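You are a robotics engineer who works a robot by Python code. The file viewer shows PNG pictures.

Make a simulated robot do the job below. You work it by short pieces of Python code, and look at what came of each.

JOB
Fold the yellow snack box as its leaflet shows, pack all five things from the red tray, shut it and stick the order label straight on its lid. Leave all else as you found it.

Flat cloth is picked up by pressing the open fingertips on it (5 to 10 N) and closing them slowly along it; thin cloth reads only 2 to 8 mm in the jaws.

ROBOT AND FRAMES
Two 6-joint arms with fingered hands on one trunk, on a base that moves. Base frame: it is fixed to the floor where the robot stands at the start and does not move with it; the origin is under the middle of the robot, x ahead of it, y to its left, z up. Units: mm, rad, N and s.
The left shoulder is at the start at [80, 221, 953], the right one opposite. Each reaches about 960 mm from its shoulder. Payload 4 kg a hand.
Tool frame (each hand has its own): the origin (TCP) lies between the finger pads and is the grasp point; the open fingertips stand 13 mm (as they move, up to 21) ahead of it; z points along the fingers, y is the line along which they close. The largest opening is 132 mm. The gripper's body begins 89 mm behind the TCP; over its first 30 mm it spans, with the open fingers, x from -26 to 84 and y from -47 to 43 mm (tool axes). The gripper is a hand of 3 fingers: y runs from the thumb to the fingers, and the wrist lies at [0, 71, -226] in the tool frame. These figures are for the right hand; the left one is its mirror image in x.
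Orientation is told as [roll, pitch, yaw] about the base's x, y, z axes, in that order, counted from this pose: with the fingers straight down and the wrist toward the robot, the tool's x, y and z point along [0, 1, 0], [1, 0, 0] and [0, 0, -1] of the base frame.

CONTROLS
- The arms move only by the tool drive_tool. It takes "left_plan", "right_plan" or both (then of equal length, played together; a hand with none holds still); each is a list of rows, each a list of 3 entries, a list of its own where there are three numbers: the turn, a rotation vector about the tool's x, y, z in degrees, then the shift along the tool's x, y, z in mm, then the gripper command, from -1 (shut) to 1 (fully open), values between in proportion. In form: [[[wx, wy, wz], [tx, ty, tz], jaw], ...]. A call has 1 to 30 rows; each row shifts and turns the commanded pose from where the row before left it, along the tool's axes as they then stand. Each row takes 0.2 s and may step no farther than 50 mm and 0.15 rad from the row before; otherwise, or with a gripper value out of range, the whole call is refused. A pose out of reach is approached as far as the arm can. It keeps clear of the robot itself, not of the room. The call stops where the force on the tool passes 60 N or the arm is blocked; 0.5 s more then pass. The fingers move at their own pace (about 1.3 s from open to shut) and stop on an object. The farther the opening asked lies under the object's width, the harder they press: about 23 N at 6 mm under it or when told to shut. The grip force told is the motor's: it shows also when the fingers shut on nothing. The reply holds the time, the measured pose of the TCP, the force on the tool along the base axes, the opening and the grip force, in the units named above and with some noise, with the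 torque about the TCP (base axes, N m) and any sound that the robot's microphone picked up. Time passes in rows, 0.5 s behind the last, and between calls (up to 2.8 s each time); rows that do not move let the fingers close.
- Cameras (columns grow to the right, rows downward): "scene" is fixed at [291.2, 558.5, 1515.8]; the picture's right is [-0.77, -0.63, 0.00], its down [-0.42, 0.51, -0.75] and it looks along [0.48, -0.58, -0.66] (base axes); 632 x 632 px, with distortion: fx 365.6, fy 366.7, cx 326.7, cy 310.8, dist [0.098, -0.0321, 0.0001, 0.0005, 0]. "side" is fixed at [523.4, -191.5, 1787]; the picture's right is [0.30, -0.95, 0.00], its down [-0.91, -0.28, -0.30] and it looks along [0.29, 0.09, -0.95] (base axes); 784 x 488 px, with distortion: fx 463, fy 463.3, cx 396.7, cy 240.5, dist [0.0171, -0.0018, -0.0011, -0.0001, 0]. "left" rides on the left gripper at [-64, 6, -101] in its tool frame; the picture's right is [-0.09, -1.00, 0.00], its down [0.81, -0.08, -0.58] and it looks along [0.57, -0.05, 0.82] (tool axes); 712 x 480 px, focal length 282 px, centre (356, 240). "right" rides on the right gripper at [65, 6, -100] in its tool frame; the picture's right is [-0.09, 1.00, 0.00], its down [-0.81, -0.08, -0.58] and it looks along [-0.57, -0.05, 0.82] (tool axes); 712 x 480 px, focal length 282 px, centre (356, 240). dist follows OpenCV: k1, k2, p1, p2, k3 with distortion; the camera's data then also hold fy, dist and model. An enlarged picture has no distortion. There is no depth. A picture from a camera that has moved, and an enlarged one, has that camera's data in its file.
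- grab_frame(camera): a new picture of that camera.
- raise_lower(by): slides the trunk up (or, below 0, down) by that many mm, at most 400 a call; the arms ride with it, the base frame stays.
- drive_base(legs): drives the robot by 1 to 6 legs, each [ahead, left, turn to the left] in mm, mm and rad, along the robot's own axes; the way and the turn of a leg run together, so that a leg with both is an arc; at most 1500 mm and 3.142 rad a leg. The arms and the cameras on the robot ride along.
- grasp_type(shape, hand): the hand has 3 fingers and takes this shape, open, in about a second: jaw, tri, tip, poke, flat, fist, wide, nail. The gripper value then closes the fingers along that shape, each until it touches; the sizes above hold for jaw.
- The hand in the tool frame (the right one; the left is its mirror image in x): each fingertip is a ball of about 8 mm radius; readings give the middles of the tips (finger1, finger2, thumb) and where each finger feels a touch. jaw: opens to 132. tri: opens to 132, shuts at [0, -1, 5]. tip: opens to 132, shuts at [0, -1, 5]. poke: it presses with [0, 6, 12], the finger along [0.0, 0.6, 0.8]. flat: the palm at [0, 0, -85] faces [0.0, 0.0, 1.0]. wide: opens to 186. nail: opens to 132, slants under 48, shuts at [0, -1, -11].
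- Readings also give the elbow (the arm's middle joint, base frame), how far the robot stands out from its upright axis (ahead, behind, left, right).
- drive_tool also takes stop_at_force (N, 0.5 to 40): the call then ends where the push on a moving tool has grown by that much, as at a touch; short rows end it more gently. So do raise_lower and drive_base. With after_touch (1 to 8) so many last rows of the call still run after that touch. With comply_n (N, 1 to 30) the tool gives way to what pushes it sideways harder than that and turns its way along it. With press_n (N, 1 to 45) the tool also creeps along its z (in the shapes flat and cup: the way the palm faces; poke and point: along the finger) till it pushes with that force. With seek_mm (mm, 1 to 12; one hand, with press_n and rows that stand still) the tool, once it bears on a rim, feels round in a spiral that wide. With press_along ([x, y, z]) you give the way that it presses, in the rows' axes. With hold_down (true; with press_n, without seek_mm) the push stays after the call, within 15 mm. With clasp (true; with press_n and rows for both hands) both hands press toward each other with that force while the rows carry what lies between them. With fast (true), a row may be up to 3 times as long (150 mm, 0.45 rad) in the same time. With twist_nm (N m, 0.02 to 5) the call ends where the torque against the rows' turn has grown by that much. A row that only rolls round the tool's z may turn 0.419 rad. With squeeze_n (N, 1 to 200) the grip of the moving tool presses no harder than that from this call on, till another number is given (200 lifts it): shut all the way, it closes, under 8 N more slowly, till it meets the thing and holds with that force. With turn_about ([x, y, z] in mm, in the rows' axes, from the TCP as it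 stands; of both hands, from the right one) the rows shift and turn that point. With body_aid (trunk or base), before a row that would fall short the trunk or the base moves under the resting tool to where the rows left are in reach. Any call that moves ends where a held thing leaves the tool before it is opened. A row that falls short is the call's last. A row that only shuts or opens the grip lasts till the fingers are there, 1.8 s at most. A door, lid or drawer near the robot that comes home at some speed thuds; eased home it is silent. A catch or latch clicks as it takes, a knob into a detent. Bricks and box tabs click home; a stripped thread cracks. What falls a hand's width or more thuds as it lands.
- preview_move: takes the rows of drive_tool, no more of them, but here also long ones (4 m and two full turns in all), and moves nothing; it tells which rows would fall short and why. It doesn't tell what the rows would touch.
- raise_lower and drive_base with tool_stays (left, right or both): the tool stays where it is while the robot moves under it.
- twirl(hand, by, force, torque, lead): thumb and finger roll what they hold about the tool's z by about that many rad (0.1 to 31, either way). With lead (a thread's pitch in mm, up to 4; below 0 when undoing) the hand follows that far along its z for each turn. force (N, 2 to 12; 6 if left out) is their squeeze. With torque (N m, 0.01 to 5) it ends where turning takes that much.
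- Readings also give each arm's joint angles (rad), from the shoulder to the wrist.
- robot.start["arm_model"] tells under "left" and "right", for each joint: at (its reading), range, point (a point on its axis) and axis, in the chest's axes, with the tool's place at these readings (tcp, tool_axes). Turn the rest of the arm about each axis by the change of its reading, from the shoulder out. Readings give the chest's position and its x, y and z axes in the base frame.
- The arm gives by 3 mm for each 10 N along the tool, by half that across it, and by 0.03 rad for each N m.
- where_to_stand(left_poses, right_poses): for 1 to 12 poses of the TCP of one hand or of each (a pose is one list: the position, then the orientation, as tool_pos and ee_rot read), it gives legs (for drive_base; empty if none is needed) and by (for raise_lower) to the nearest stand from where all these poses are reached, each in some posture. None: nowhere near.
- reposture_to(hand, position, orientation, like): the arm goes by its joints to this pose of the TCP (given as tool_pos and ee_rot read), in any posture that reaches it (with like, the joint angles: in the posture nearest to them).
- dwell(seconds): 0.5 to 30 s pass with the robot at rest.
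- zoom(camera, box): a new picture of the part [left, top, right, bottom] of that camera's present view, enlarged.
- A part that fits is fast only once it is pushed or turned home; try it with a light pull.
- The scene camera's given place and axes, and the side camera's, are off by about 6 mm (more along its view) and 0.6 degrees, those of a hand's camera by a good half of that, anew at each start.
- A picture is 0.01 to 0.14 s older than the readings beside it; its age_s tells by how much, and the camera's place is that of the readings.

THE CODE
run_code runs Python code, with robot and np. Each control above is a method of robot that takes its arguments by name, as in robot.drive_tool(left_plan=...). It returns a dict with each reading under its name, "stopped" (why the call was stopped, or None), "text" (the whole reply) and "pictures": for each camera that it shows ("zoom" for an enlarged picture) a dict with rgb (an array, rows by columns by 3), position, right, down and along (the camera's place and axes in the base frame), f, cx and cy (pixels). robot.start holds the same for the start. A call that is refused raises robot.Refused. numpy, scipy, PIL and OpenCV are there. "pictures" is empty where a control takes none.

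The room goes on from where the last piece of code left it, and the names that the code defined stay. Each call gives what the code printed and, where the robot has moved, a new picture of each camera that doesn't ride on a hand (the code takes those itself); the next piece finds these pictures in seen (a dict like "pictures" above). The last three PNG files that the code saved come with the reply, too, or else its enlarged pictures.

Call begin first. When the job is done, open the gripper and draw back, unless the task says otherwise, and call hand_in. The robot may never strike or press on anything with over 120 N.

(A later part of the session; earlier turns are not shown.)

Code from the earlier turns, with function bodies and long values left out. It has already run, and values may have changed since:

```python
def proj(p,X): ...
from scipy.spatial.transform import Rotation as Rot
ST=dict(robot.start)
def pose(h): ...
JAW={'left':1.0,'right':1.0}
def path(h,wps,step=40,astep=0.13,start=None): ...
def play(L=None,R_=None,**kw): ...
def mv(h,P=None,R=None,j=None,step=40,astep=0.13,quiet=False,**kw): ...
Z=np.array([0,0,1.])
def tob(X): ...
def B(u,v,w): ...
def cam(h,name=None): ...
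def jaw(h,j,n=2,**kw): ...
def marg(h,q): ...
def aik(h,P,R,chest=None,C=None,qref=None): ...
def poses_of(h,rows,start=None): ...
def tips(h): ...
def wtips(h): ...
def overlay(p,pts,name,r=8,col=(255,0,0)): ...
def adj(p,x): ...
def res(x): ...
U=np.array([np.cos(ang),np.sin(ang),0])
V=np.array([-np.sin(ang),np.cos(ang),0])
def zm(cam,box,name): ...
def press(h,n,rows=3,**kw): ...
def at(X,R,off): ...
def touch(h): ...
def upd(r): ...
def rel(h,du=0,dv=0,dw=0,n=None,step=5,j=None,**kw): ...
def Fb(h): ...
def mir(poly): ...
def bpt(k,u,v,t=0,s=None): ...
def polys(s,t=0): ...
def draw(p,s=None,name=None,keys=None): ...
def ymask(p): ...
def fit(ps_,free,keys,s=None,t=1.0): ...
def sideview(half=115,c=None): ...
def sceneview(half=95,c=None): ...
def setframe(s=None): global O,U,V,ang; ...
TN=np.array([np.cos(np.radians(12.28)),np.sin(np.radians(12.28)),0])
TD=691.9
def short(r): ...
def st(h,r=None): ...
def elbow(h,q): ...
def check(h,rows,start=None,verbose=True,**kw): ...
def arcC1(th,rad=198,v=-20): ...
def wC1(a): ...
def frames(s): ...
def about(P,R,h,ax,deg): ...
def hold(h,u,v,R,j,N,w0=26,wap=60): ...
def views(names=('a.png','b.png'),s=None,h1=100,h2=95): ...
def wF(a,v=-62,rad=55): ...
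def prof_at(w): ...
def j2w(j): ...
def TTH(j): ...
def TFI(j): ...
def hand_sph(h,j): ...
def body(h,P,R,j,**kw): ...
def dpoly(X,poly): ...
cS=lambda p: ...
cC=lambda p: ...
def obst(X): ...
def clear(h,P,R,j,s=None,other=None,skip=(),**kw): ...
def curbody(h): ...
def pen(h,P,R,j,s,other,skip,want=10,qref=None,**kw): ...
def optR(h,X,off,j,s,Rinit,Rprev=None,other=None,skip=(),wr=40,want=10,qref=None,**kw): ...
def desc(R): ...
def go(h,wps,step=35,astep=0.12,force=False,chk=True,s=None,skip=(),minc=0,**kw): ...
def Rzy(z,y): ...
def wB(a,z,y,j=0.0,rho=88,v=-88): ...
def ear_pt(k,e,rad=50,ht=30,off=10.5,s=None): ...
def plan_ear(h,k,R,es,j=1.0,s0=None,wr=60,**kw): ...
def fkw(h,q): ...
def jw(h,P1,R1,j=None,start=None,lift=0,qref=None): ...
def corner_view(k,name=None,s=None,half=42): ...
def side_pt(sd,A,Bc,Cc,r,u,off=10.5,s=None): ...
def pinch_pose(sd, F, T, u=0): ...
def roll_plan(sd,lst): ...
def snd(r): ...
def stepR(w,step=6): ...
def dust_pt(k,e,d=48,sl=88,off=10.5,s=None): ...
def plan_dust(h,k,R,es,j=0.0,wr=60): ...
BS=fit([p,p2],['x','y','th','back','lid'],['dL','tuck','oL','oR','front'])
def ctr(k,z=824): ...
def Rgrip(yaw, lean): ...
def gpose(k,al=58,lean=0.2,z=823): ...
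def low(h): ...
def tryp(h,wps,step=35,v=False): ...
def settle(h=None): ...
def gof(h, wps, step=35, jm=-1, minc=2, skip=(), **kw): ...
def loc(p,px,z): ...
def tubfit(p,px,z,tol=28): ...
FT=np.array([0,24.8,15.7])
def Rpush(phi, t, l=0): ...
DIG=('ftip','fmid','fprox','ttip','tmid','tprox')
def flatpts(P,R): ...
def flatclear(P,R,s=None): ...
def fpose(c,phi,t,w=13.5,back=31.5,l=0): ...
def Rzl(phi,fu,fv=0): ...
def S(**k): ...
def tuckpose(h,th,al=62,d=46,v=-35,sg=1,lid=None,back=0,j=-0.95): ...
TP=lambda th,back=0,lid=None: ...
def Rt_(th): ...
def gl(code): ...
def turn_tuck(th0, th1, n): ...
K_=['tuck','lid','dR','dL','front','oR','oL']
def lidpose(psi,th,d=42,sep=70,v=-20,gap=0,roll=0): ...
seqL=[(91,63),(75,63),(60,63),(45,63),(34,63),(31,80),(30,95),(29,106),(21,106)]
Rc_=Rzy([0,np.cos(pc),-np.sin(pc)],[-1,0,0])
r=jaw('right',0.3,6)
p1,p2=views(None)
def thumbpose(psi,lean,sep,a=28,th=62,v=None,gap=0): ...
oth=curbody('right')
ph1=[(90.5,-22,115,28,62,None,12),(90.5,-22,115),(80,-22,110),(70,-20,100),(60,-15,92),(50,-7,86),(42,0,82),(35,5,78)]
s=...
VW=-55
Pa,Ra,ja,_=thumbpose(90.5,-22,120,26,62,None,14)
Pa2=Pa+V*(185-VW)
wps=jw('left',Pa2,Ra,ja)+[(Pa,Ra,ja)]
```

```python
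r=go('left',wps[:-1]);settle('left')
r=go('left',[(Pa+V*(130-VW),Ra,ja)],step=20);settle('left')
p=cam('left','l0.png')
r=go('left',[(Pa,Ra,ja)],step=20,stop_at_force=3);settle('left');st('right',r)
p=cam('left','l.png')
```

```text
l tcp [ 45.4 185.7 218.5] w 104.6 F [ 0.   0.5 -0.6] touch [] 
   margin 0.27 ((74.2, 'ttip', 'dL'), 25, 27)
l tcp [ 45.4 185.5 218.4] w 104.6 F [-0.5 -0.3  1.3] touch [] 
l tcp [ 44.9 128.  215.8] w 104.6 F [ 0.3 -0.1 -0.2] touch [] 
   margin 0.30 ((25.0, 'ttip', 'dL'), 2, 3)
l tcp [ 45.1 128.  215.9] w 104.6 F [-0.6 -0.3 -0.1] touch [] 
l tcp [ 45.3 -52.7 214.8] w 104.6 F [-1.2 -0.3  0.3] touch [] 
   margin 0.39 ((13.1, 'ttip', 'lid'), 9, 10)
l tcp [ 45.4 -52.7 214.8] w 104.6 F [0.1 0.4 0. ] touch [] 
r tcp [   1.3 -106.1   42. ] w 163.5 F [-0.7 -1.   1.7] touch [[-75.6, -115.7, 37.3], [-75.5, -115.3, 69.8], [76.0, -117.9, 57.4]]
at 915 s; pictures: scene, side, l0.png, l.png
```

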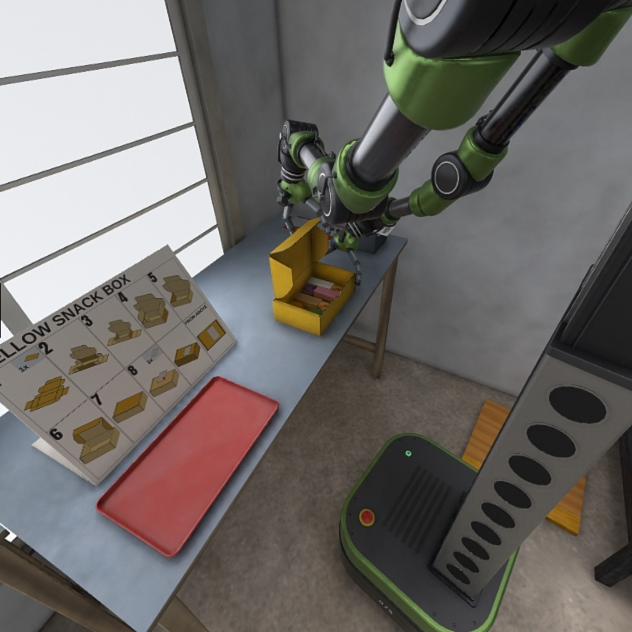

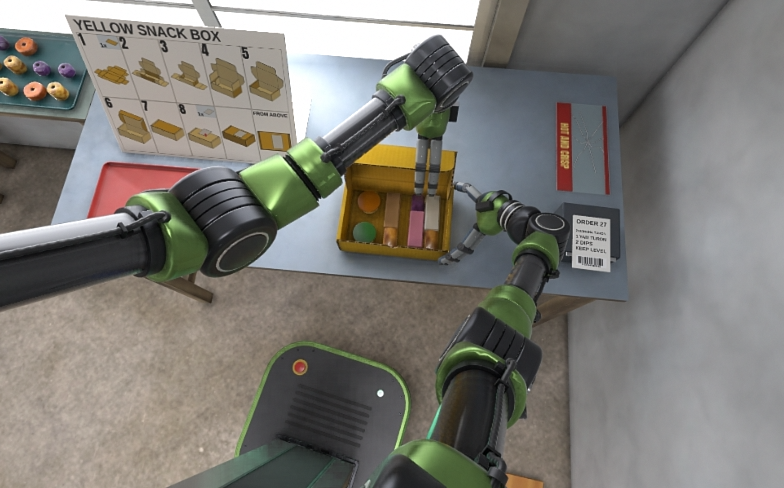

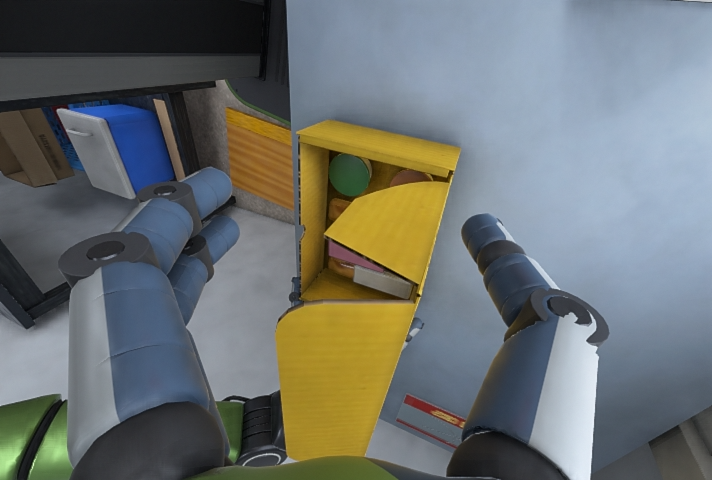

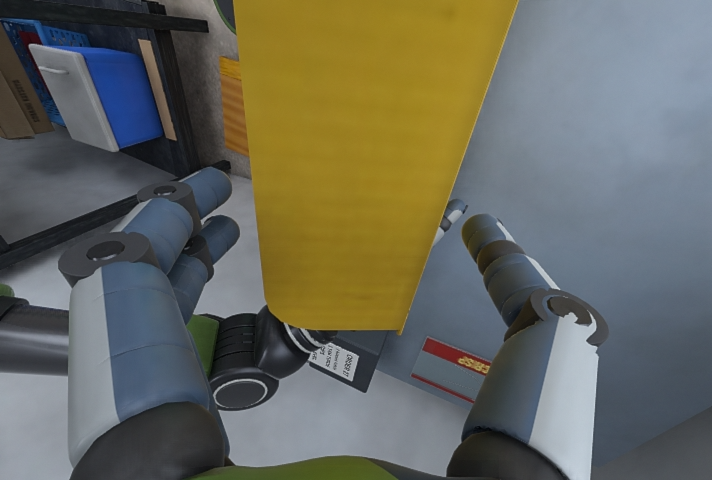

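```python
def runp(h,wps,step=8,**kw):
    rows=path(h,wps,step,0.08);m=check(h,rows,verbose=False)
    if m<0.01: check(h,rows);raise Exception('not run')
    r=play(*((rows,None) if h=='left' else (None,rows)),**kw);st(h,r);return r
w1=[thumbpose(*x)[:3] for x in [(90.5,-22,116),(80,-22,112),(70,-23,104),(60,-21,96)]]
r=runp('left',w1,stop_at_force=6);st('right',r)
settle('left')
p1,p2=views(None)
s=fit([p1,p2],['x','y','th','lid','tuck'],['tuck','oL','oR','front','dL'],s=S(lid=30))
draw(p1,s,'a.png',K_);draw(p2,s,'b.png',K_);p=cam('right','r.png')
```

```text
l tcp [-19.1 -54.1 197.2] w 82.1 F [1.9 0.2 0. ] touch [None, None, [19.6, -53.5, 171.7]] 
r tcp [   1.  -106.2   42. ] w 160.7 F [-2.3 -0.6  1.9] touch [[-74.7, -115.6, 36.4], [-76.6, -116.0, 69.0], [74.8, -115.4, 52.6]] 
l tcp [-19.2 -53.7 196.9] w 80.4 F [2.5 0.2 0.4] touch [None, None, [18.1, -53.8, 171.8]] 
{'x': 850.9, 'y': -82.2, 'th': 13.3, 'lid': 28.7, 'tuck': 63.1} inl 0.60
at 918 s; pictures: scene, side, a.png, b.png, r.png
```

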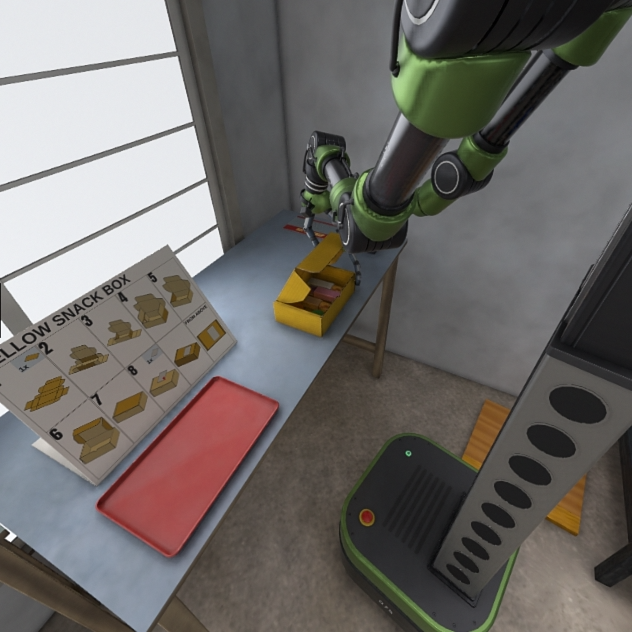

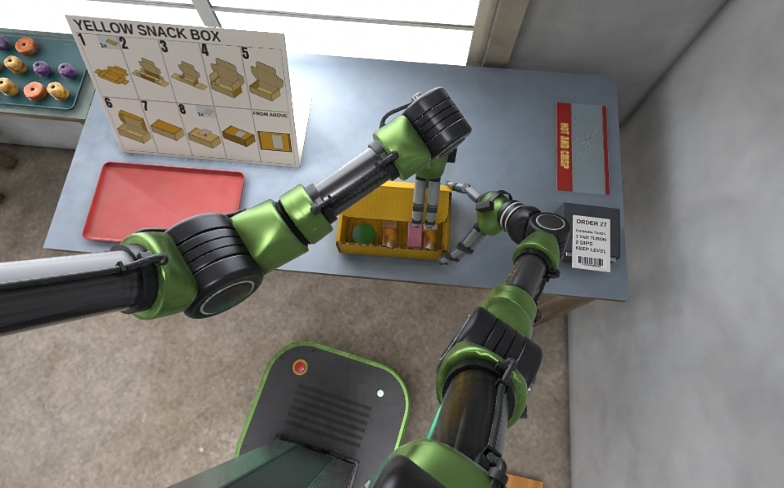

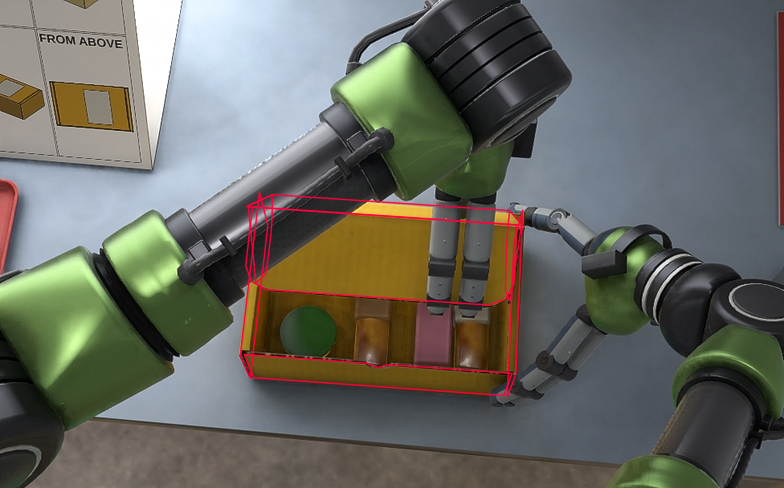

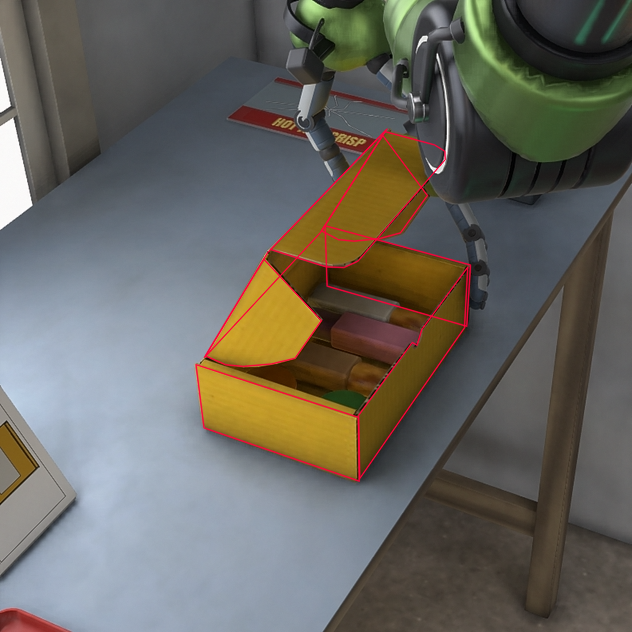

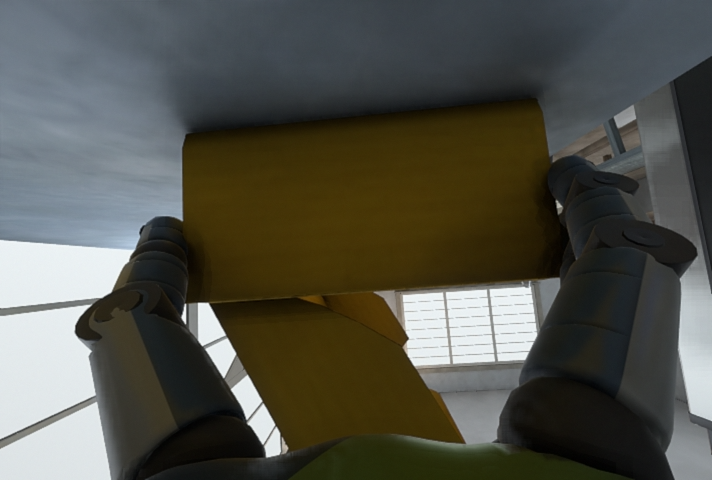

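```python
BS.update(x=s['x'],y=s['y'],th=s['th']);setframe();VW=-57
w1=[thumbpose(*x)[:3] for x in [(52,-15,90),(43,-7,86),(35,-1,82)]]
r=runp('left',w1,stop_at_force=6);st('right',r)
settle('left')
p1,p2=views(None)
s=fit([p1,p2],['x','y','th','lid','tuck'],['tuck','oL','oR','front','dL'],s=S(lid=55))
draw(p1,s,'a.png',K_);draw(p2,s,'b.png',K_);p=cam('right','r.png')
```

```text
l tcp [-39.1 -58.1 180.4] w 70.6 F [1.1 1.9 0.9] touch [None, None, [-0.7, -58.8, 162.1]] stopped in row 6 (right hand): the held thing left the tool; the comma
r tcp [   1.  -109.9   41.8] w 121.5 F [-0.6 -0.2  0.5] touch [None, [-59.7, -95.8, 45.9], None] stopped in row 6 (right hand): the held thing left the tool; the comma
l tcp [-36.8 -57.5 180.2] w 70.1 F [2.6 0.1 1.6] touch [None, None, [1.0, -58.9, 162.1]] 
{'x': 840.6, 'y': -71.9, 'th': 26.0, 'lid': 64.8, 'tuck': 97.8} inl 0.61
at 921 s; pictures: scene, side, a.png, b.png, r.png
```

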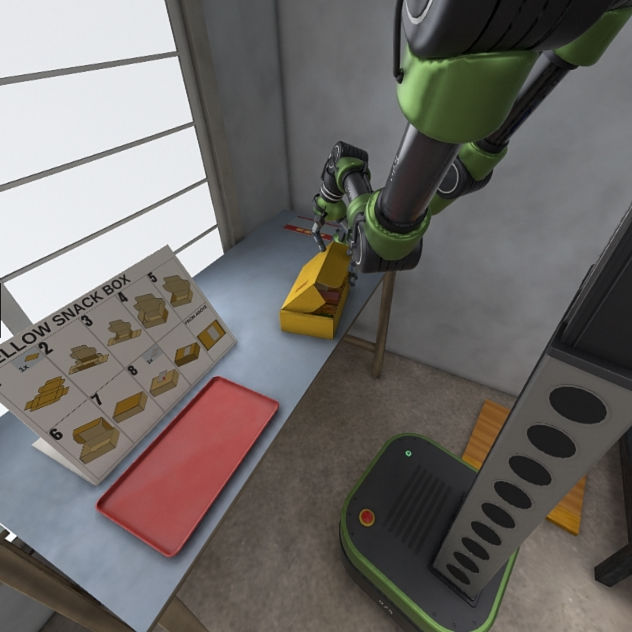

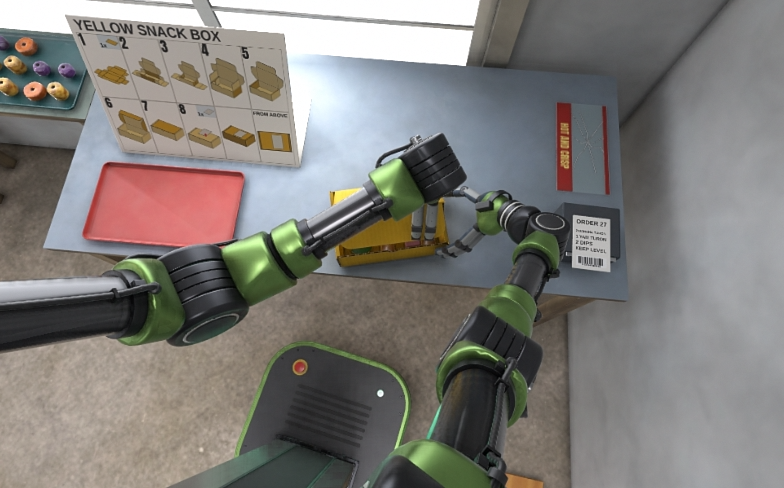

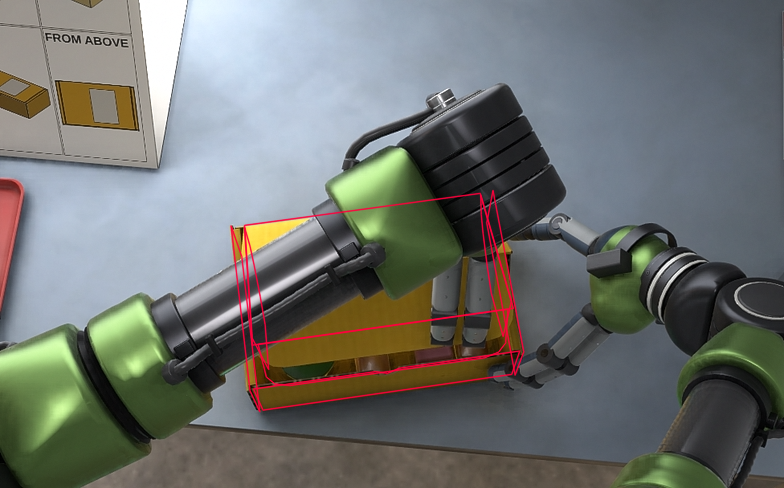

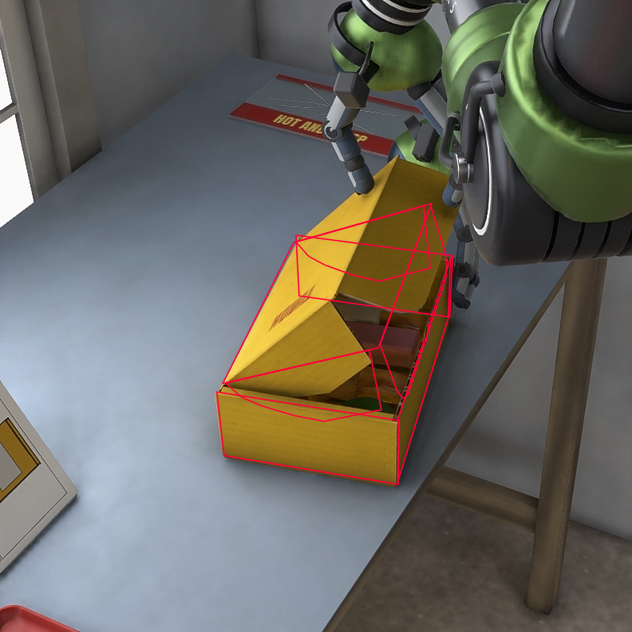

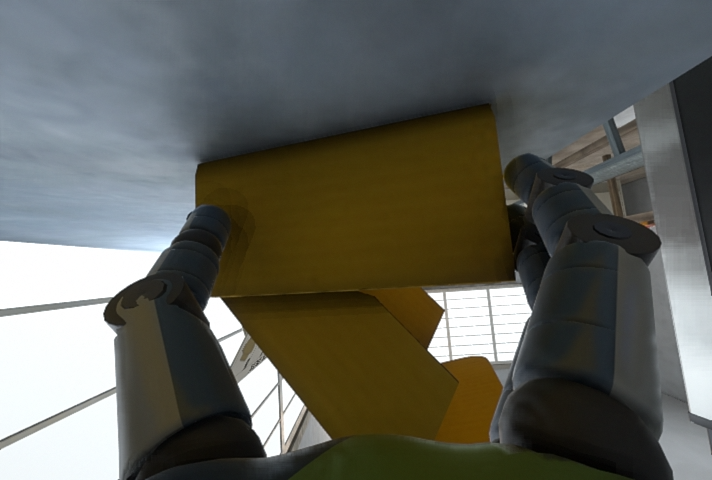

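```python
print(JAW)
s=fit([p1,p2],['x','y','th','lid','tuck'],['tuck','lid','oL','front','dL'],s=S(x=840.6,y=-71.9,th=26,lid=38,tuck=62))
BS.update(x=s['x'],y=s['y'],th=s['th'],lid=s['lid']);setframe()
Pn,Rn=pose('left');print(tob(Pn),low('left'),low('right'))
# swing the hand's position back about the lid hinge, keeping its orientation
hp=bpt('lid',144.5,0,0);th_=wtips('left')[2];wps=[]
for a in (10,20,30,40):
    X=hp+Rot.from_rotvec(V*np.radians(a)).apply(th_-hp);Ra_=Rot.from_rotvec(V*np.radians(a*0.3)).as_matrix()@Rn
    jj=0.1+a/40*0.5
    wps.append((X-Ra_@TTH(jj),Ra_,jj));print(a,tob(X).round(0),clear('left',*wps[-1],S(lid=s['lid']-a,tuck=62))[:3],aik('left',*wps[-1][:2]) is not None)
draw(p2,s,'b.png',K_)
```

```text
{'left': 0.0, 'right': 0.3}
{'x': 840.9, 'y': -73.2, 'th': 25.5, 'lid': 51.0, 'tuck': 78.1} inl 0.67
[-42.94 -60.81 180.2 ] [[-82.8, -39.3, 183.2], [-87.4, -63.2, 184.2], [-1.0, -69.6, 166.8]] [[-85.4, -109.2, 29.5], [-81.8, -93.8, 47.8], [50.2, -133.0, 38.8]]
10 [ 17. -70. 178.] [(15.0, 'ttip', 'lid'), (23.8, 'ftip', 'tuck'), (26.4, 'ttip', 'tuck')] True
20 [ 36. -70. 187.] [(15.2, 'ttip', 'lid'), (16.2, 'ftip', 'tuck'), (26.7, 'ttip', 'tuck')] True
30 [ 56. -70. 192.] [(7.2, 'ftip', 'tuck'), (15.4, 'ttip', 'lid'), (23.5, 'fmid', 'tuck')] True
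40 [ 77. -70. 193.] [(6.6, 'ftip', 'tuck'), (15.7, 'ttip', 'lid'), (18.5, 'fmid', 'tuck')] True
at 921 s; pictures: b.png
```

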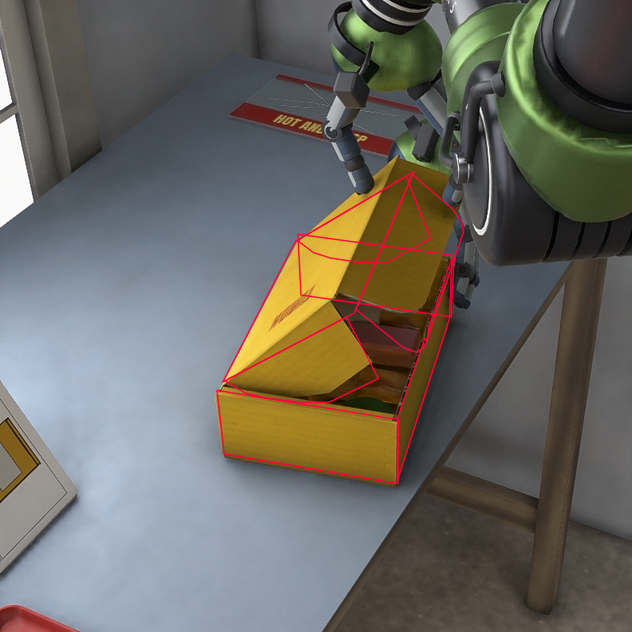

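```python
BS.update(lid=43,tuck=62);wps=[]
for a,jj,ra in ((8,0.2,3),(16,0.35,6),(24,0.5,8),(32,0.65,9),(42,0.75,9)):
    X=hp+Rot.from_rotvec(V*np.radians(a)).apply(th_-hp);Ra_=Rot.from_rotvec(V*np.radians(ra)).as_matrix()@Rn
    wps.append((X-Ra_@TTH(jj),Ra_,jj));q=aik('left',*wps[-1][:2]);print(a,tob(X).round(0),clear('left',*wps[-1],S(lid=max(43-a,8)))[:3],None if q is None else round(marg('left',q),2))
draw(p2,BS,'b.png',K_)
```

```text
8 [ 13. -70. 176.] [(-1.5, 'ttip', 'lid'), (8.9, 'ftip', 'tuck'), (10.8, 'tmid', 'lid')] 0.56
16 [ 28. -70. 184.] [(-1.4, 'ttip', 'lid'), (8.8, 'ftip', 'tuck'), (9.9, 'tmid', 'lid')] 0.53
24 [ 44. -70. 189.] [(-1.1, 'ttip', 'lid'), (8.5, 'tmid', 'lid'), (13.7, 'tmid', 'tuck')] 0.52
32 [ 61. -70. 192.] [(-0.7, 'ttip', 'lid'), (6.2, 'tmid', 'lid'), (10.6, 'tmid', 'tuck')] 0.51
42 [ 82. -70. 193.] [(14.1, 'ttip', 'lid'), (19.2, 'tmid', 'lid'), (20.3, 'ftip', 'tuck')] 0.53
at 921 s; pictures: b.png
```

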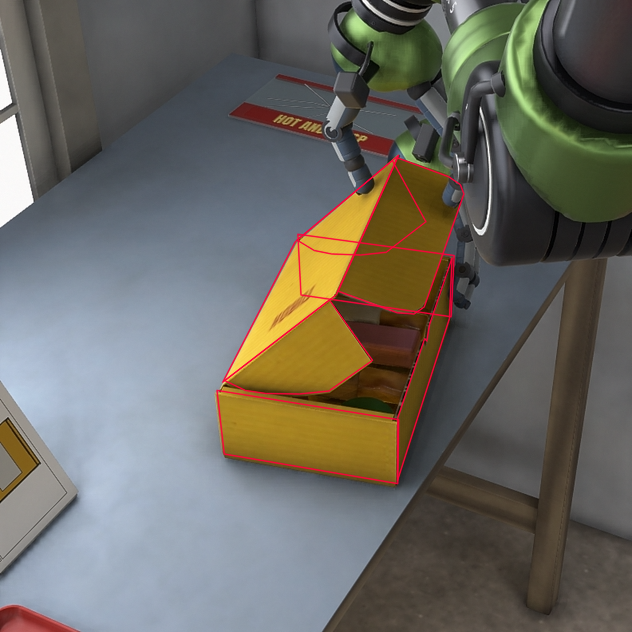

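```python
r=runp('left',wps,step=8);st('right',r)
Pr,Rr=pose('right')
JAW['right']=0.34
r=mv('right',Pr-6*U-10*V,Rr,0.34,step=4,quiet=True);st('right',r)
Pr,Rr=pose('right')
r=gof('right',[(Pr-70*Rr[:,2],Rr,0.34),(Pr-110*Rr[:,2]+40*Z,Rr,0.34)],step=20)
p1,p2=views(None)
s=fit([p1,p2],['x','y','th','lid','tuck'],['tuck','lid','oL','oR','front','dL'],s=S(lid=11,tuck=62))
draw(p1,s,'a.png',K_);draw(p2,s,'b.png',K_)
```

```text
l tcp [ 22.3 -54.9 219.6] w 115.3 F [-0.3  0.1 -0.1] touch [] 
r tcp [ -17.2 -120.5   41.9] w 121.6 F [-1.   1.2 -0.4] touch [None, [-74.7, -94.4, 46.6], None] 
r tcp [ -22.9 -130.6   41.4] w 126.2 F [-1.  -0.4 -1. ] touch [] 
r tcp [ -40.3 -212.4  154.4] w 126.2 F [-0.1  1.  -0.1] touch [] 
   margin 0.41 (40.2, 'cam', 'disp', 3)
{'x': 838.3, 'y': -69.7, 'th': 25.7, 'lid': 24.5, 'tuck': -1.9} inl 0.74
at 927 s; pictures: scene, side, a.png, b.png
```

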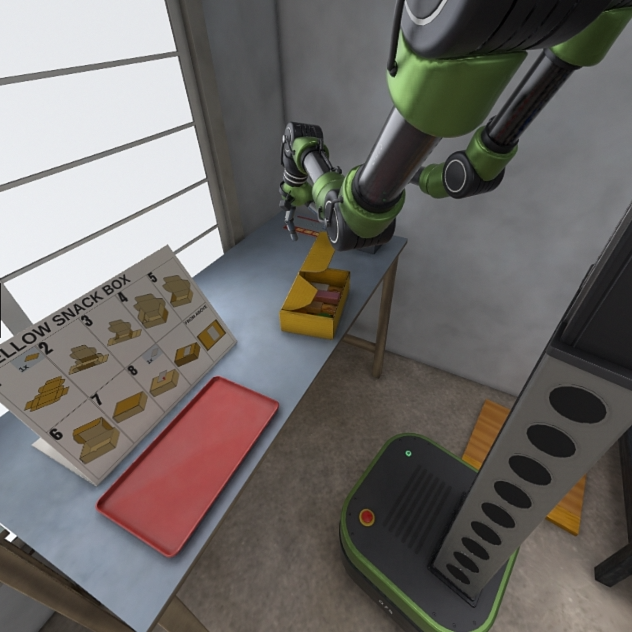

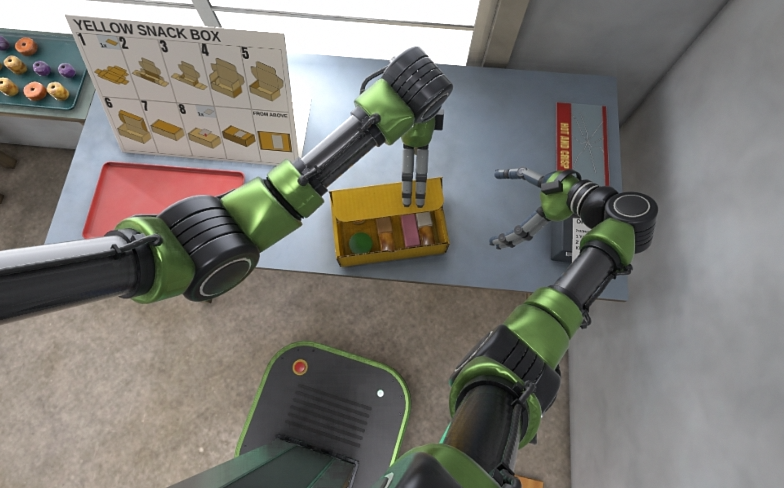

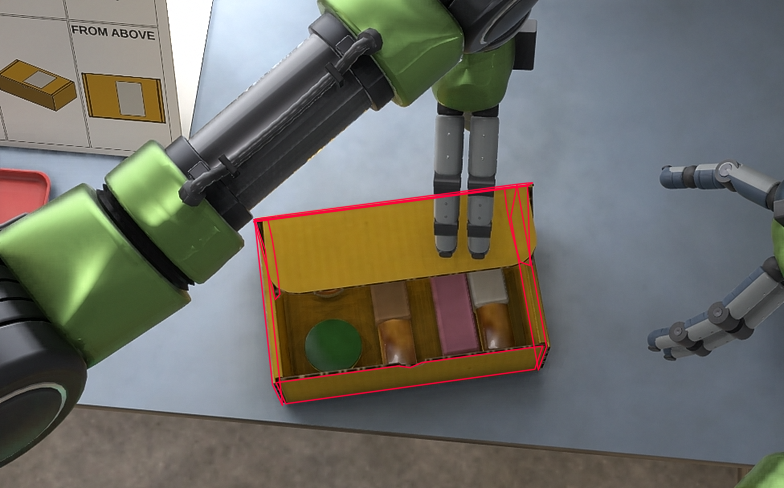

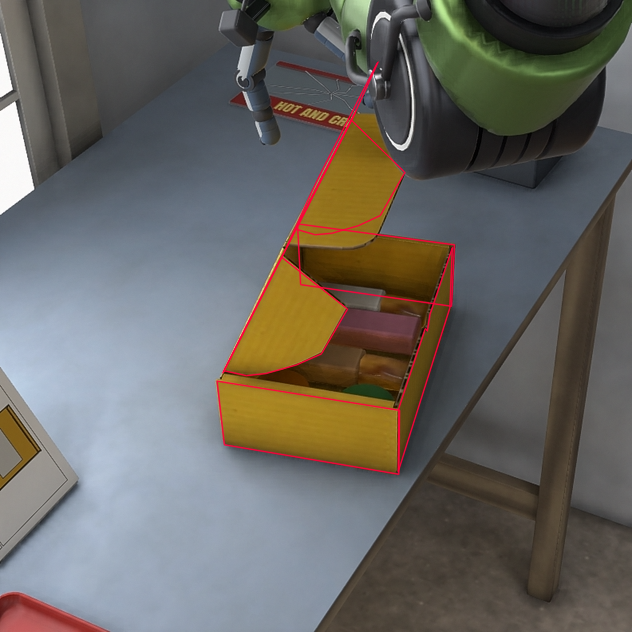

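```python
BS.update(x=s['x'],y=s['y'],th=s['th'],lid=24.5,tuck=62);setframe()
print([round(float(np.array(B(u,v,0))[:2]@TN[:2]-TD),1) for u,v in((-75.5,117),(-75.5,-117),(0,0))],TN)
def Rl_(lean,yaw=0): 
    l=np.radians(lean);return Rot.from_euler('z',np.radians(yaw)).as_matrix()@Rzy([np.sin(l),0,-np.cos(l)],[-np.cos(l),0,-np.sin(l)])
Rq=Rl_(42,-8)
Pn,Rn=pose('left')
wps=[(Pn+25*Z,Rn,0.75),(B(0,175,250),Rl_(-10,-8),0.75),(B(-90,170,200),Rl_(15,-8),-1),(B(-115,85,90),Rq,-1),(B(-105,85,42),Rq,-1)]
tryp('left',wps,v=True)
print(clear('left',B(-88,85,42),Rq,-1)[:5])
```

```text
[11.8, 66.0, 112.4] [0.98 0.21 0.  ]
0 [ 23. -59. 245.] [-0.58  0.55  0.    1.25 -0.21 -1.54 -2.36] [ 270.   96. -298.] (47.8, 'ftip', 'tuck')
2 [ 16.   8. 246.] [-0.54  0.37  0.    1.56 -0.25 -1.62 -2.4 ] [ 223.  134. -336.] (45.6, 'ftip', 'tuck')
4 [ 10.  75. 248.] [-0.49  0.2   0.    1.8  -0.29 -1.65 -2.45] [ 176.  169. -360.] (44.2, 'ftip', 'tuck')
6 [  3. 142. 249.] [-0.43  0.04  0.    2.   -0.32 -1.64 -2.51] [ 125.  199. -373.] (55.5, 'ttip', 'lid')
8 [-22. 174. 238.] [-0.5  -0.15  0.    2.14 -0.44 -1.53 -2.43] [  63.  229. -376.] (59.8, 'ftip', 'tuck')
10 [-67. 171. 213.] [-0.77 -0.31  0.    2.15 -0.73 -1.4  -2.11] [  23.  275. -369.] (62.6, 'tmid', 'tuck')
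12 [-95. 153. 178.] [-1.04 -0.33  0.    1.99 -1.03 -1.42 -1.77] [  35.  294. -367.] (47.0, 'tprox', 'tuck')
14 [-105.  119.  134.] [-1.19 -0.23  0.    1.69 -1.25 -1.46 -1.49] [  60.  265. -374.] (37.9, 'tprox', 'tuck')
16 [-115.   85.   90.] [-1.3  -0.07  0.    1.29 -1.43 -1.55 -1.23] [  82.  208. -376.] (28.2, 'ttip', 'front')
18 [-105.   85.   42.] [-1.26  0.01  0.    1.05 -1.45 -1.5  -1.06] [  91.  181. -374.] (9.6, 'tmid', 'front')
19 marg 0.35 elbow 212 (9.6, 'tmid', 'front', 18) every row is in reach
[(-6.6, 'tmid', 'front'), (-4.8, 'ttip', 'front'), (5.6, 'ftip', 'front'), (8.2, 'tprox', 'front'), (11.9, 'ftip', 'eFL')]
at 927 s; pictures: scene, side
```

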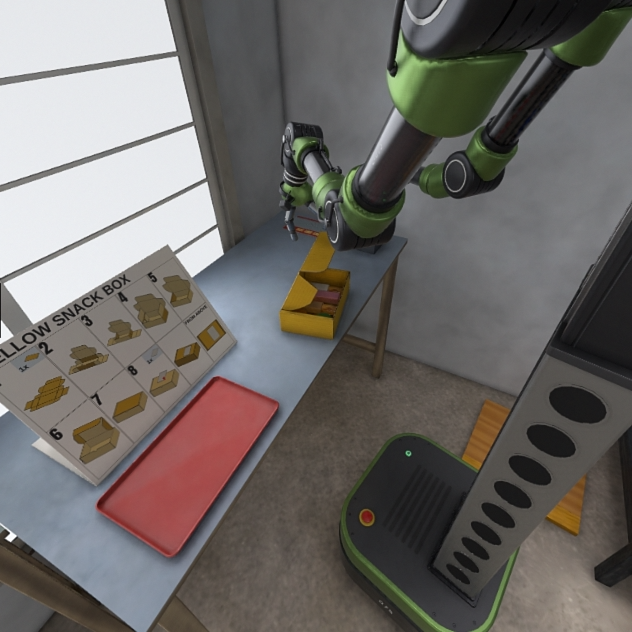

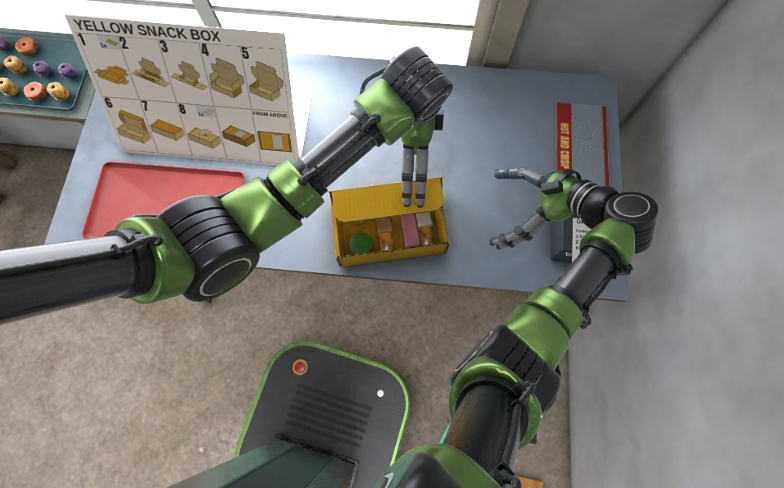

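```python
Rq=Rl_(47,-8)
wps=wps[:3]+[(B(-115,85,90),Rq,-1),(B(-105,85,42),Rq,-1)]
r=go('left',wps);settle('left')
Pn,Rn=pose('left')
r=mv('left',Pn+50*TN,None,step=5,stop_at_force=5,quiet=True);st('left',r)
r=mv('left',pose('left')[0]-15*TN+10*Z,None,step=8,quiet=True)
p1,p2=views(None)
s=fit([p1,p2],['x','y','th','lid'],['tuck','lid','oL','oR','front','dL'],s=S(x=856,y=-70,th=15))
draw(p1,s,'a.png',K_);draw(p2,s,'b.png',K_)
```

```text
l tcp [-104.6   81.3   41. ] w 40.6 F [ 0.4  0.1 -0.6] touch [] 
   margin 0.35 ((12.5, 'tmid', 'front'), 18, 19)
l tcp [-104.6   81.5   41. ] w 24.8 F [ 1.  -0.7  0. ] touch [] 
l tcp [-57.5  73.2  42.1] w 0.0 F [-1.   1.   0.2] touch [] 
{'x': 856.3, 'y': -65.1, 'th': 19.7, 'lid': 23.7} inl 0.74
at 937 s; pictures: scene, side, a.png, b.png
```

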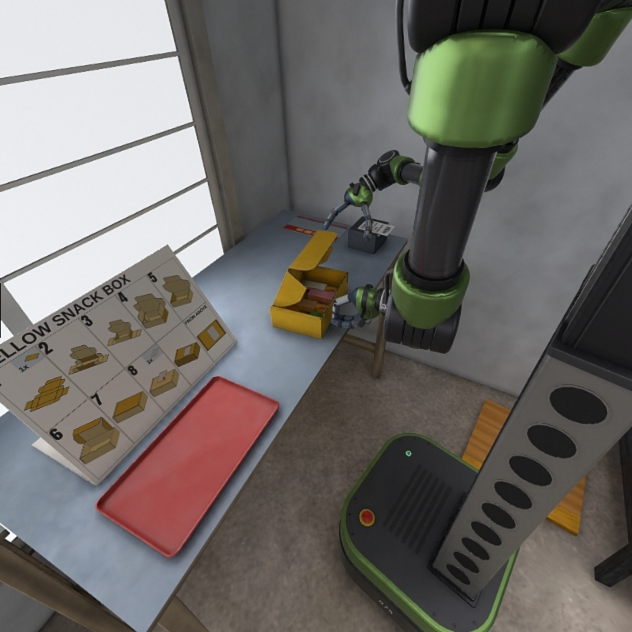

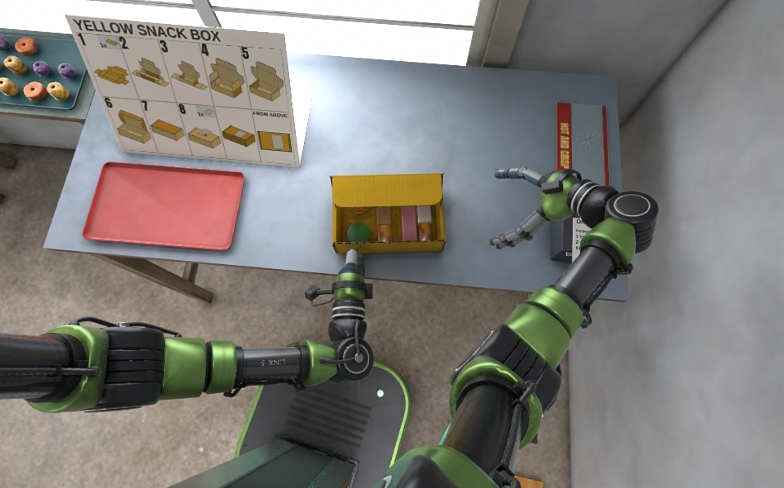

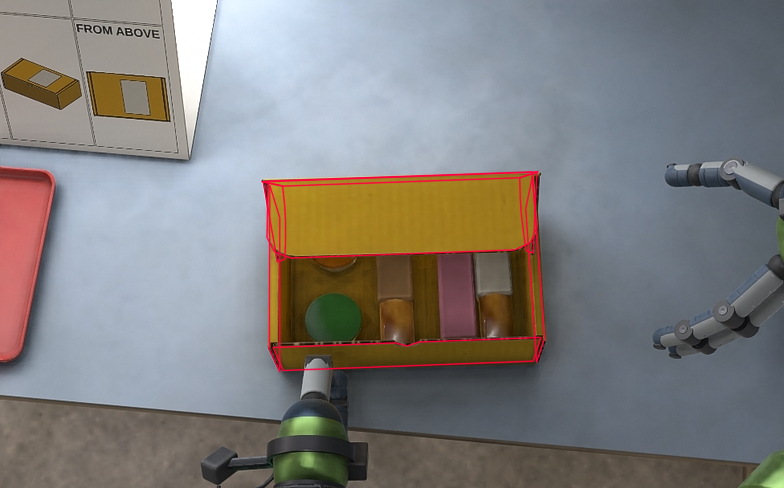

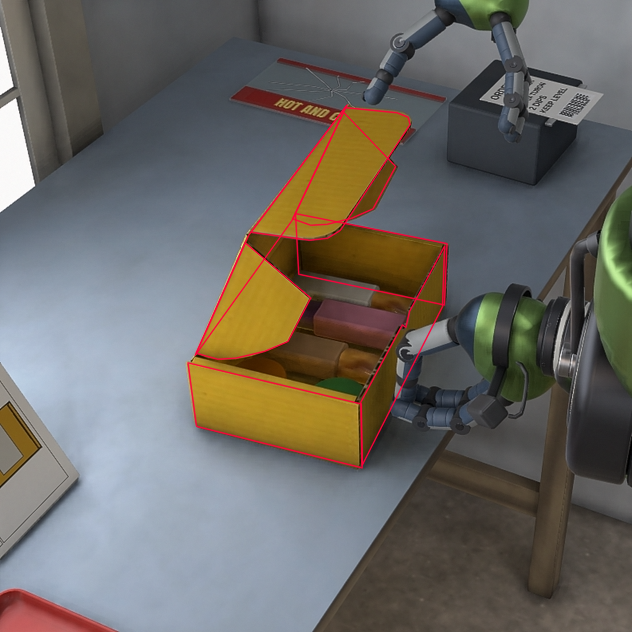

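```python
BS.update(x=s['x'],y=s['y'],th=s['th'],lid=24);setframe();VW=-5
def backstop(v=-25,w=42,gap=0,pit=45,tilt=13):
    p_=np.radians(pit);t_=np.radians(tilt)
    z=np.array([-np.sin(t_),np.cos(t_)*np.cos(p_),-np.cos(t_)*np.sin(p_)]);R=Rzy(z,[-1,0,0])
    return B(75.5+8+gap,v,w)-R@FT,R
ch=np.array(ST['chest position'])
for dz in (-40,-70,-100):
    kw=dict(chest=ch+[0,0,dz]);print('dz',dz)
    for pit in (40,50):
      for g,v,w in ((0,-25,42),(25,-25,42),(30,-140,100)):
        P,R=backstop(v,w,g,pit);q=aik('right',P,R,**kw);print('  R',pit,g,v,None if q is None else (q.round(2),round(marg('right',q),2)))
    for x in [(66,-20,115,40),(50,-10,100,40)]:
        P,R,j,s_=thumbpose(*x);q=aik('left',P,R,**kw);print('  L',x,None if q is None else (round(marg('left',q),2),elbow('left',q).round(0)))
    for psi,th in [(34,63),(29,106),(21,106)]:
        P,R,j,s_,a=lidpose(psi,th,v=VW,sep=78);q=aik('left',P,R,**kw);print('  L',psi,th,None if q is None else (round(marg('left',q),2),elbow('left',q).round(0)),clear('left',P,R,j,s_,other=body('right',*backstop(),-1,**kw),**kw)[:0],[c for c in clear('left',P,R,j,s_,other=body('right',*backstop(),-1,**kw),**kw) if c[2]=='other'][:1])
P,R=backstop();print(flatclear(P,R,S(lid=58)),[c for c in clear('right',P,R,-1,S(lid=58)) if c[1] not in DIG][:3]);print(flatclear(P,R,S(lid=24)),[c for c in clear('right',P,R,-1,S(lid=24)) if c[1] not in DIG][:3])
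```

```text
dz -40
  R 40 0 -25 None
  R 40 25 -25 None
  R 40 30 -140 None
  R 50 0 -25 None
  R 50 25 -25 None
  R 50 30 -140 None
  L (66, -20, 115, 40) (0.37, array([ 233.,  123., -328.]))
  L (50, -10, 100, 40) (0.46, array([ 192.,  131., -347.]))
  L 34 63 (0.56, array([ 163.,  141., -358.])) [] [(92.6, 'ttip', 'other')]
  L 29 106 (0.71, array([ 144.,  147., -363.])) [] [(73.7, 'ttip', 'other')]
  L 21 106 (0.73, array([ 134.,  150., -365.])) [] [(75.4, 'ttip', 'other')]
dz -70
  R 40 0 -25 None
  R 40 25 -25 None
  R 40 30 -140 None
  R 50 0 -25 None
  R 50 25 -25 None
  R 50 30 -140 None
  L (66, -20, 115, 40) (0.29, array([ 238.,  120., -325.]))
  L (50, -10, 100, 40) (0.39, array([ 197.,  128., -345.]))
  L 34 63 (0.49, array([ 165.,  138., -356.])) [] [(92.6, 'ttip', 'other')]
  L 29 106 (0.65, array([ 144.,  147., -363.])) [] [(73.7, 'ttip', 'other')]
  L 21 106 (0.69, array([ 132.,  152., -366.])) [] [(75.4, 'ttip', 'other')]
dz -100
  R 40 0 -25 None
  R 40 25 -25 None
  R 40 30 -140 None
  R 50 0 -25 (array([-0.04,  0.75,  0.  ,  0.44,  0.9 , -1.05,  2.61]), 0.19)
  R 50 25 -25 None
  R 50 30 -140 None
  L (66, -20, 115, 40) (0.22, array([ 245.,  116., -320.]))
  L (50, -10, 100, 40) (0.31, array([ 203.,  123., -341.]))
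  L 34 63 (0.42, array([ 170.,  134., -354.])) [] [(92.6, 'ttip', 'other')]
  L 29 106 (0.59, array([ 146.,  145., -362.])) [] [(73.7, 'ttip', 'other')]
  L 21 106 (0.64, array([ 132.,  152., -366.])) [] [(75.4, 'ttip', 'other')]
[(-0.0, 'back'), (1.1, 'lid')] [(42.2, 'palm', 'oR'), (43.4, 'palm', 'back'), (44.3, 'palm', 'lid')]
[(-0.0, 'back'), (1.1, 'lid')] [(38.9, 'palm', 'dR'), (38.9, 'palm', 'lid'), (42.2, 'palm', 'oR')]
at 937 s; pictures: none, as the robot has not moved
```

```python
for off in ([80,0,-70],[110,0,-40],[110,0,-70]):
    kw=dict(chest=ch+off);print('off',off)
    for pit in (50,):
      for g,v,w in ((0,-25,42),(25,-25,42),(30,-140,100)):
        P,R=backstop(v,w,g,pit);q=aik('right',P,R,**kw);print('  R',pit,g,v,None if q is None else (q.round(2),round(marg('right',q),2)))
    for x in [(66,-20,115,40),(50,-10,100,40)]:
        P,R,j,s_=thumbpose(*x);q=aik('left',P,R,**kw);print('  L',x,None if q is None else (round(marg('left',q),2),elbow('left',q).round(0)))
    for psi,th in [(34,63),(29,106),(21,106)]:
        P,R,j,s_,a=lidpose(psi,th,v=VW,sep=78);q=aik('left',P,R,**kw);print('  L',psi,th,None if q is None else (round(marg('left',q),2),elbow('left',q).round(0)))
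print(ST['stands out'],ST['robot x, y, heading'])
```

```text
off [80, 0, -70]
  R 50 0 -25 (array([-0.05,  0.4 ,  0.  ,  0.96,  0.83, -1.15,  2.76]), 0.24)
  R 50 25 -25 (array([-0.07,  0.5 ,  0.  ,  0.81,  0.85, -1.1 ,  2.72]), 0.28)
  R 50 30 -140 (array([ 0.12,  0.62,  0.  ,  0.78,  0.83, -1.3 ,  2.66]), 0.34)
  L (66, -20, 115, 40) (0.19, array([ 182.,  140., -352.]))
  L (50, -10, 100, 40) (0.29, array([ 146.,  153., -364.]))
  L 34 63 (0.39, array([ 121.,  167., -370.]))
  L 29 106 (0.52, array([ 106.,  179., -373.]))
  L 21 106 (0.54, array([  99.,  183., -374.]))
off [110, 0, -40]
  R 50 0 -25 (array([-0.06,  0.33,  0.  ,  0.98,  0.85, -1.11,  2.72]), 0.29)
  R 50 25 -25 (array([-0.07,  0.43,  0.  ,  0.83,  0.87, -1.07,  2.68]), 0.32)
  R 50 30 -140 (array([ 0.13,  0.53,  0.  ,  0.85,  0.84, -1.29,  2.64]), 0.36)
  L (66, -20, 115, 40) (0.24, array([ 156.,  156., -362.]))
  L (50, -10, 100, 40) (0.33, array([ 124.,  170., -370.]))
  L 34 63 (0.41, array([ 104.,  184., -374.]))
  L 29 106 (0.52, array([  95.,  192., -375.]))
  L 21 106 (0.52, array([  91.,  193., -375.]))
off [110, 0, -70]
  R 50 0 -25 (array([-0.06,  0.3 ,  0.  ,  1.12,  0.82, -1.18,  2.8 ]), 0.2)
  R 50 25 -25 (array([-0.07,  0.38,  0.  ,  0.99,  0.83, -1.15,  2.78]), 0.22)
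  R 50 30 -140 (array([ 0.13,  0.5 ,  0.  ,  0.99,  0.82, -1.36,  2.72]), 0.28)
  L (66, -20, 115, 40) (0.16, array([ 163.,  150., -360.]))
  L (50, -10, 100, 40) (0.25, array([ 129.,  164., -369.]))
  L 34 63 (0.34, array([ 108.,  179., -373.]))
  L 29 106 (0.46, array([  95.,  191., -375.]))
  L 21 106 (0.47, array([  90.,  195., -375.]))
[641.0, 290.0, 312.0, 518.0] [337.0, -15.7, 0.009]
at 937 s; pictures: none, as the robot has not moved
```

```python
r=go('left',[(B(-105,110,90),None,-1),(B(-85,175,160),Rl_(20),0.5),(B(-10,190,205),Rl_(-10),0.5)])
r=upd(robot.grasp_type(shape='flat',hand='right'));JAW['right']=1.0
r=upd(robot.raise_lower(by=-65,tool_stays='both'));print(r['stopped'],ST['chest position'])
r=upd(robot.drive_base(legs=[[80,0,0]],tool_stays='both'));print(r['stopped'],ST['robot x, y, heading'],ST['chest position']);st('left',r);st('right',r)
print(ST['left_joint angles'],ST['right_joint angles'])
p1,p2=views(None)
s=fit([p1,p2],['x','y','th','lid'],['tuck','lid','oL','oR','front','dL'],s=S())
draw(p1,s,'a.png',K_)
```

```text
l tcp [-10.9 190.7 204.7] w 99.4 F [ 0.3 -0.5  0.4] touch [] 
   margin 0.47 ((9.0, 'ttip', 'front'), 0, 11)
None [339.0, -15.8, 1473.8]
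None [415.4, -14.6, 0.008] [419.1, -14.0, 1474.5]
l tcp [-10.9 190.6 203.3] w 99.4 F [ 0.2 -0.5  0.6] touch [] 
r tcp [ -35.3 -217.2  155.1] w 0.0 F [-0.3 -0.2  0.1] touch [] 
[-0.407, -0.195, 0.0, 2.299, -0.353, -1.695, -2.51] [0.567, 0.127, 0.0, 1.546, 1.038, -1.571, 2.749]
{'x': 855.5, 'y': -64.8, 'th': 19.0, 'lid': 23.4} inl 0.49
at 946 s; pictures: scene, side, a.png
```

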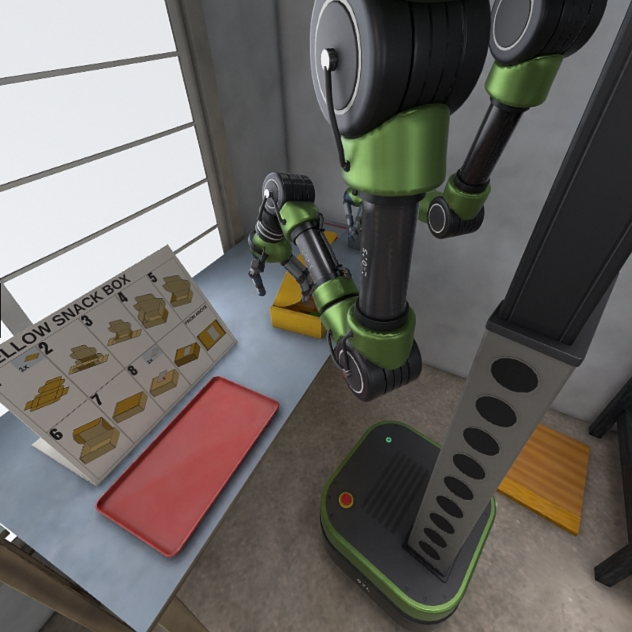

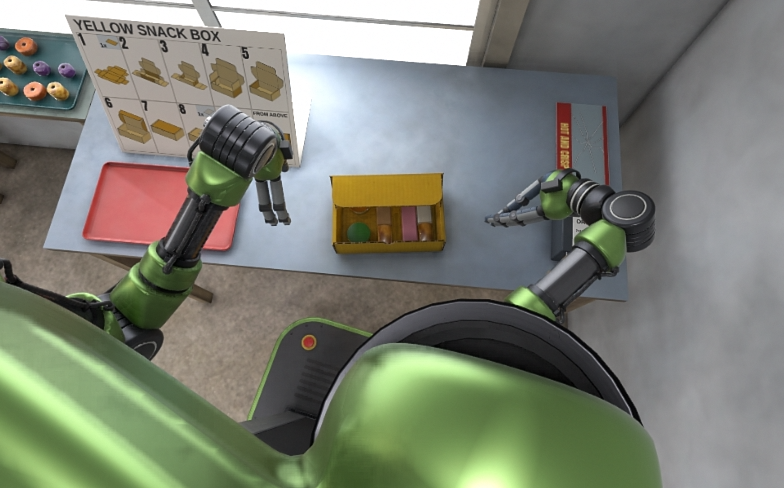

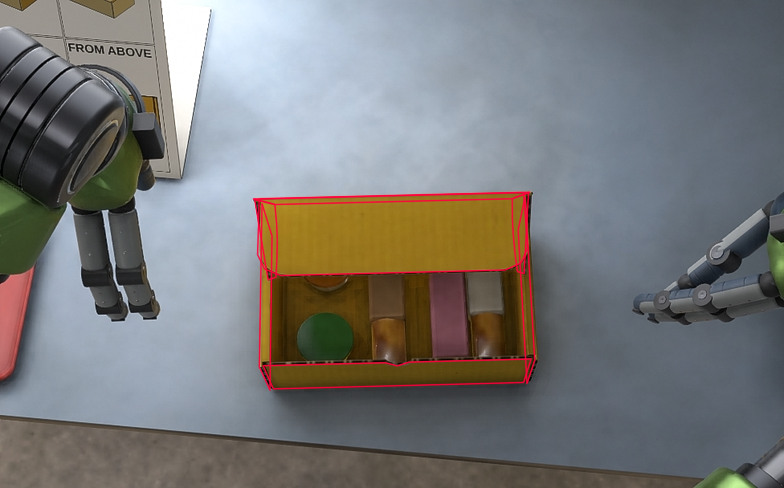

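```python
for h in ('left','right'): print(h,proj(p1,np.array(wtips(h))).round(0).tolist())
Pb,Rb_2=backstop(-25,42,4,50)
wps=[(B(40,-205,160),Rb_2,1.0),backstop(-140,110,35,50),backstop(-25,60,30,50),backstop(-25,42,14,50)]
tryp('right',wps)
for w_ in wps[1:]: print(flatclear(w_[0],w_[1]))
```

```text
left [[116.0, 309.0], [149.0, 307.0], [143.0, 177.0]]
right [[661.0, 311.0], [645.0, 302.0], [670.0, 301.0]]
13 marg 0.25 elbow 334 (-9.8, 'fmid', 'lid', 12) every row is in reach
[(53.1, 'oR'), (55.5, 'dR')]
[(30.0, 'back'), (30.2, 'lid')]
[(14.0, 'back'), (14.8, 'lid')]
at 946 s; pictures: scene, side
```

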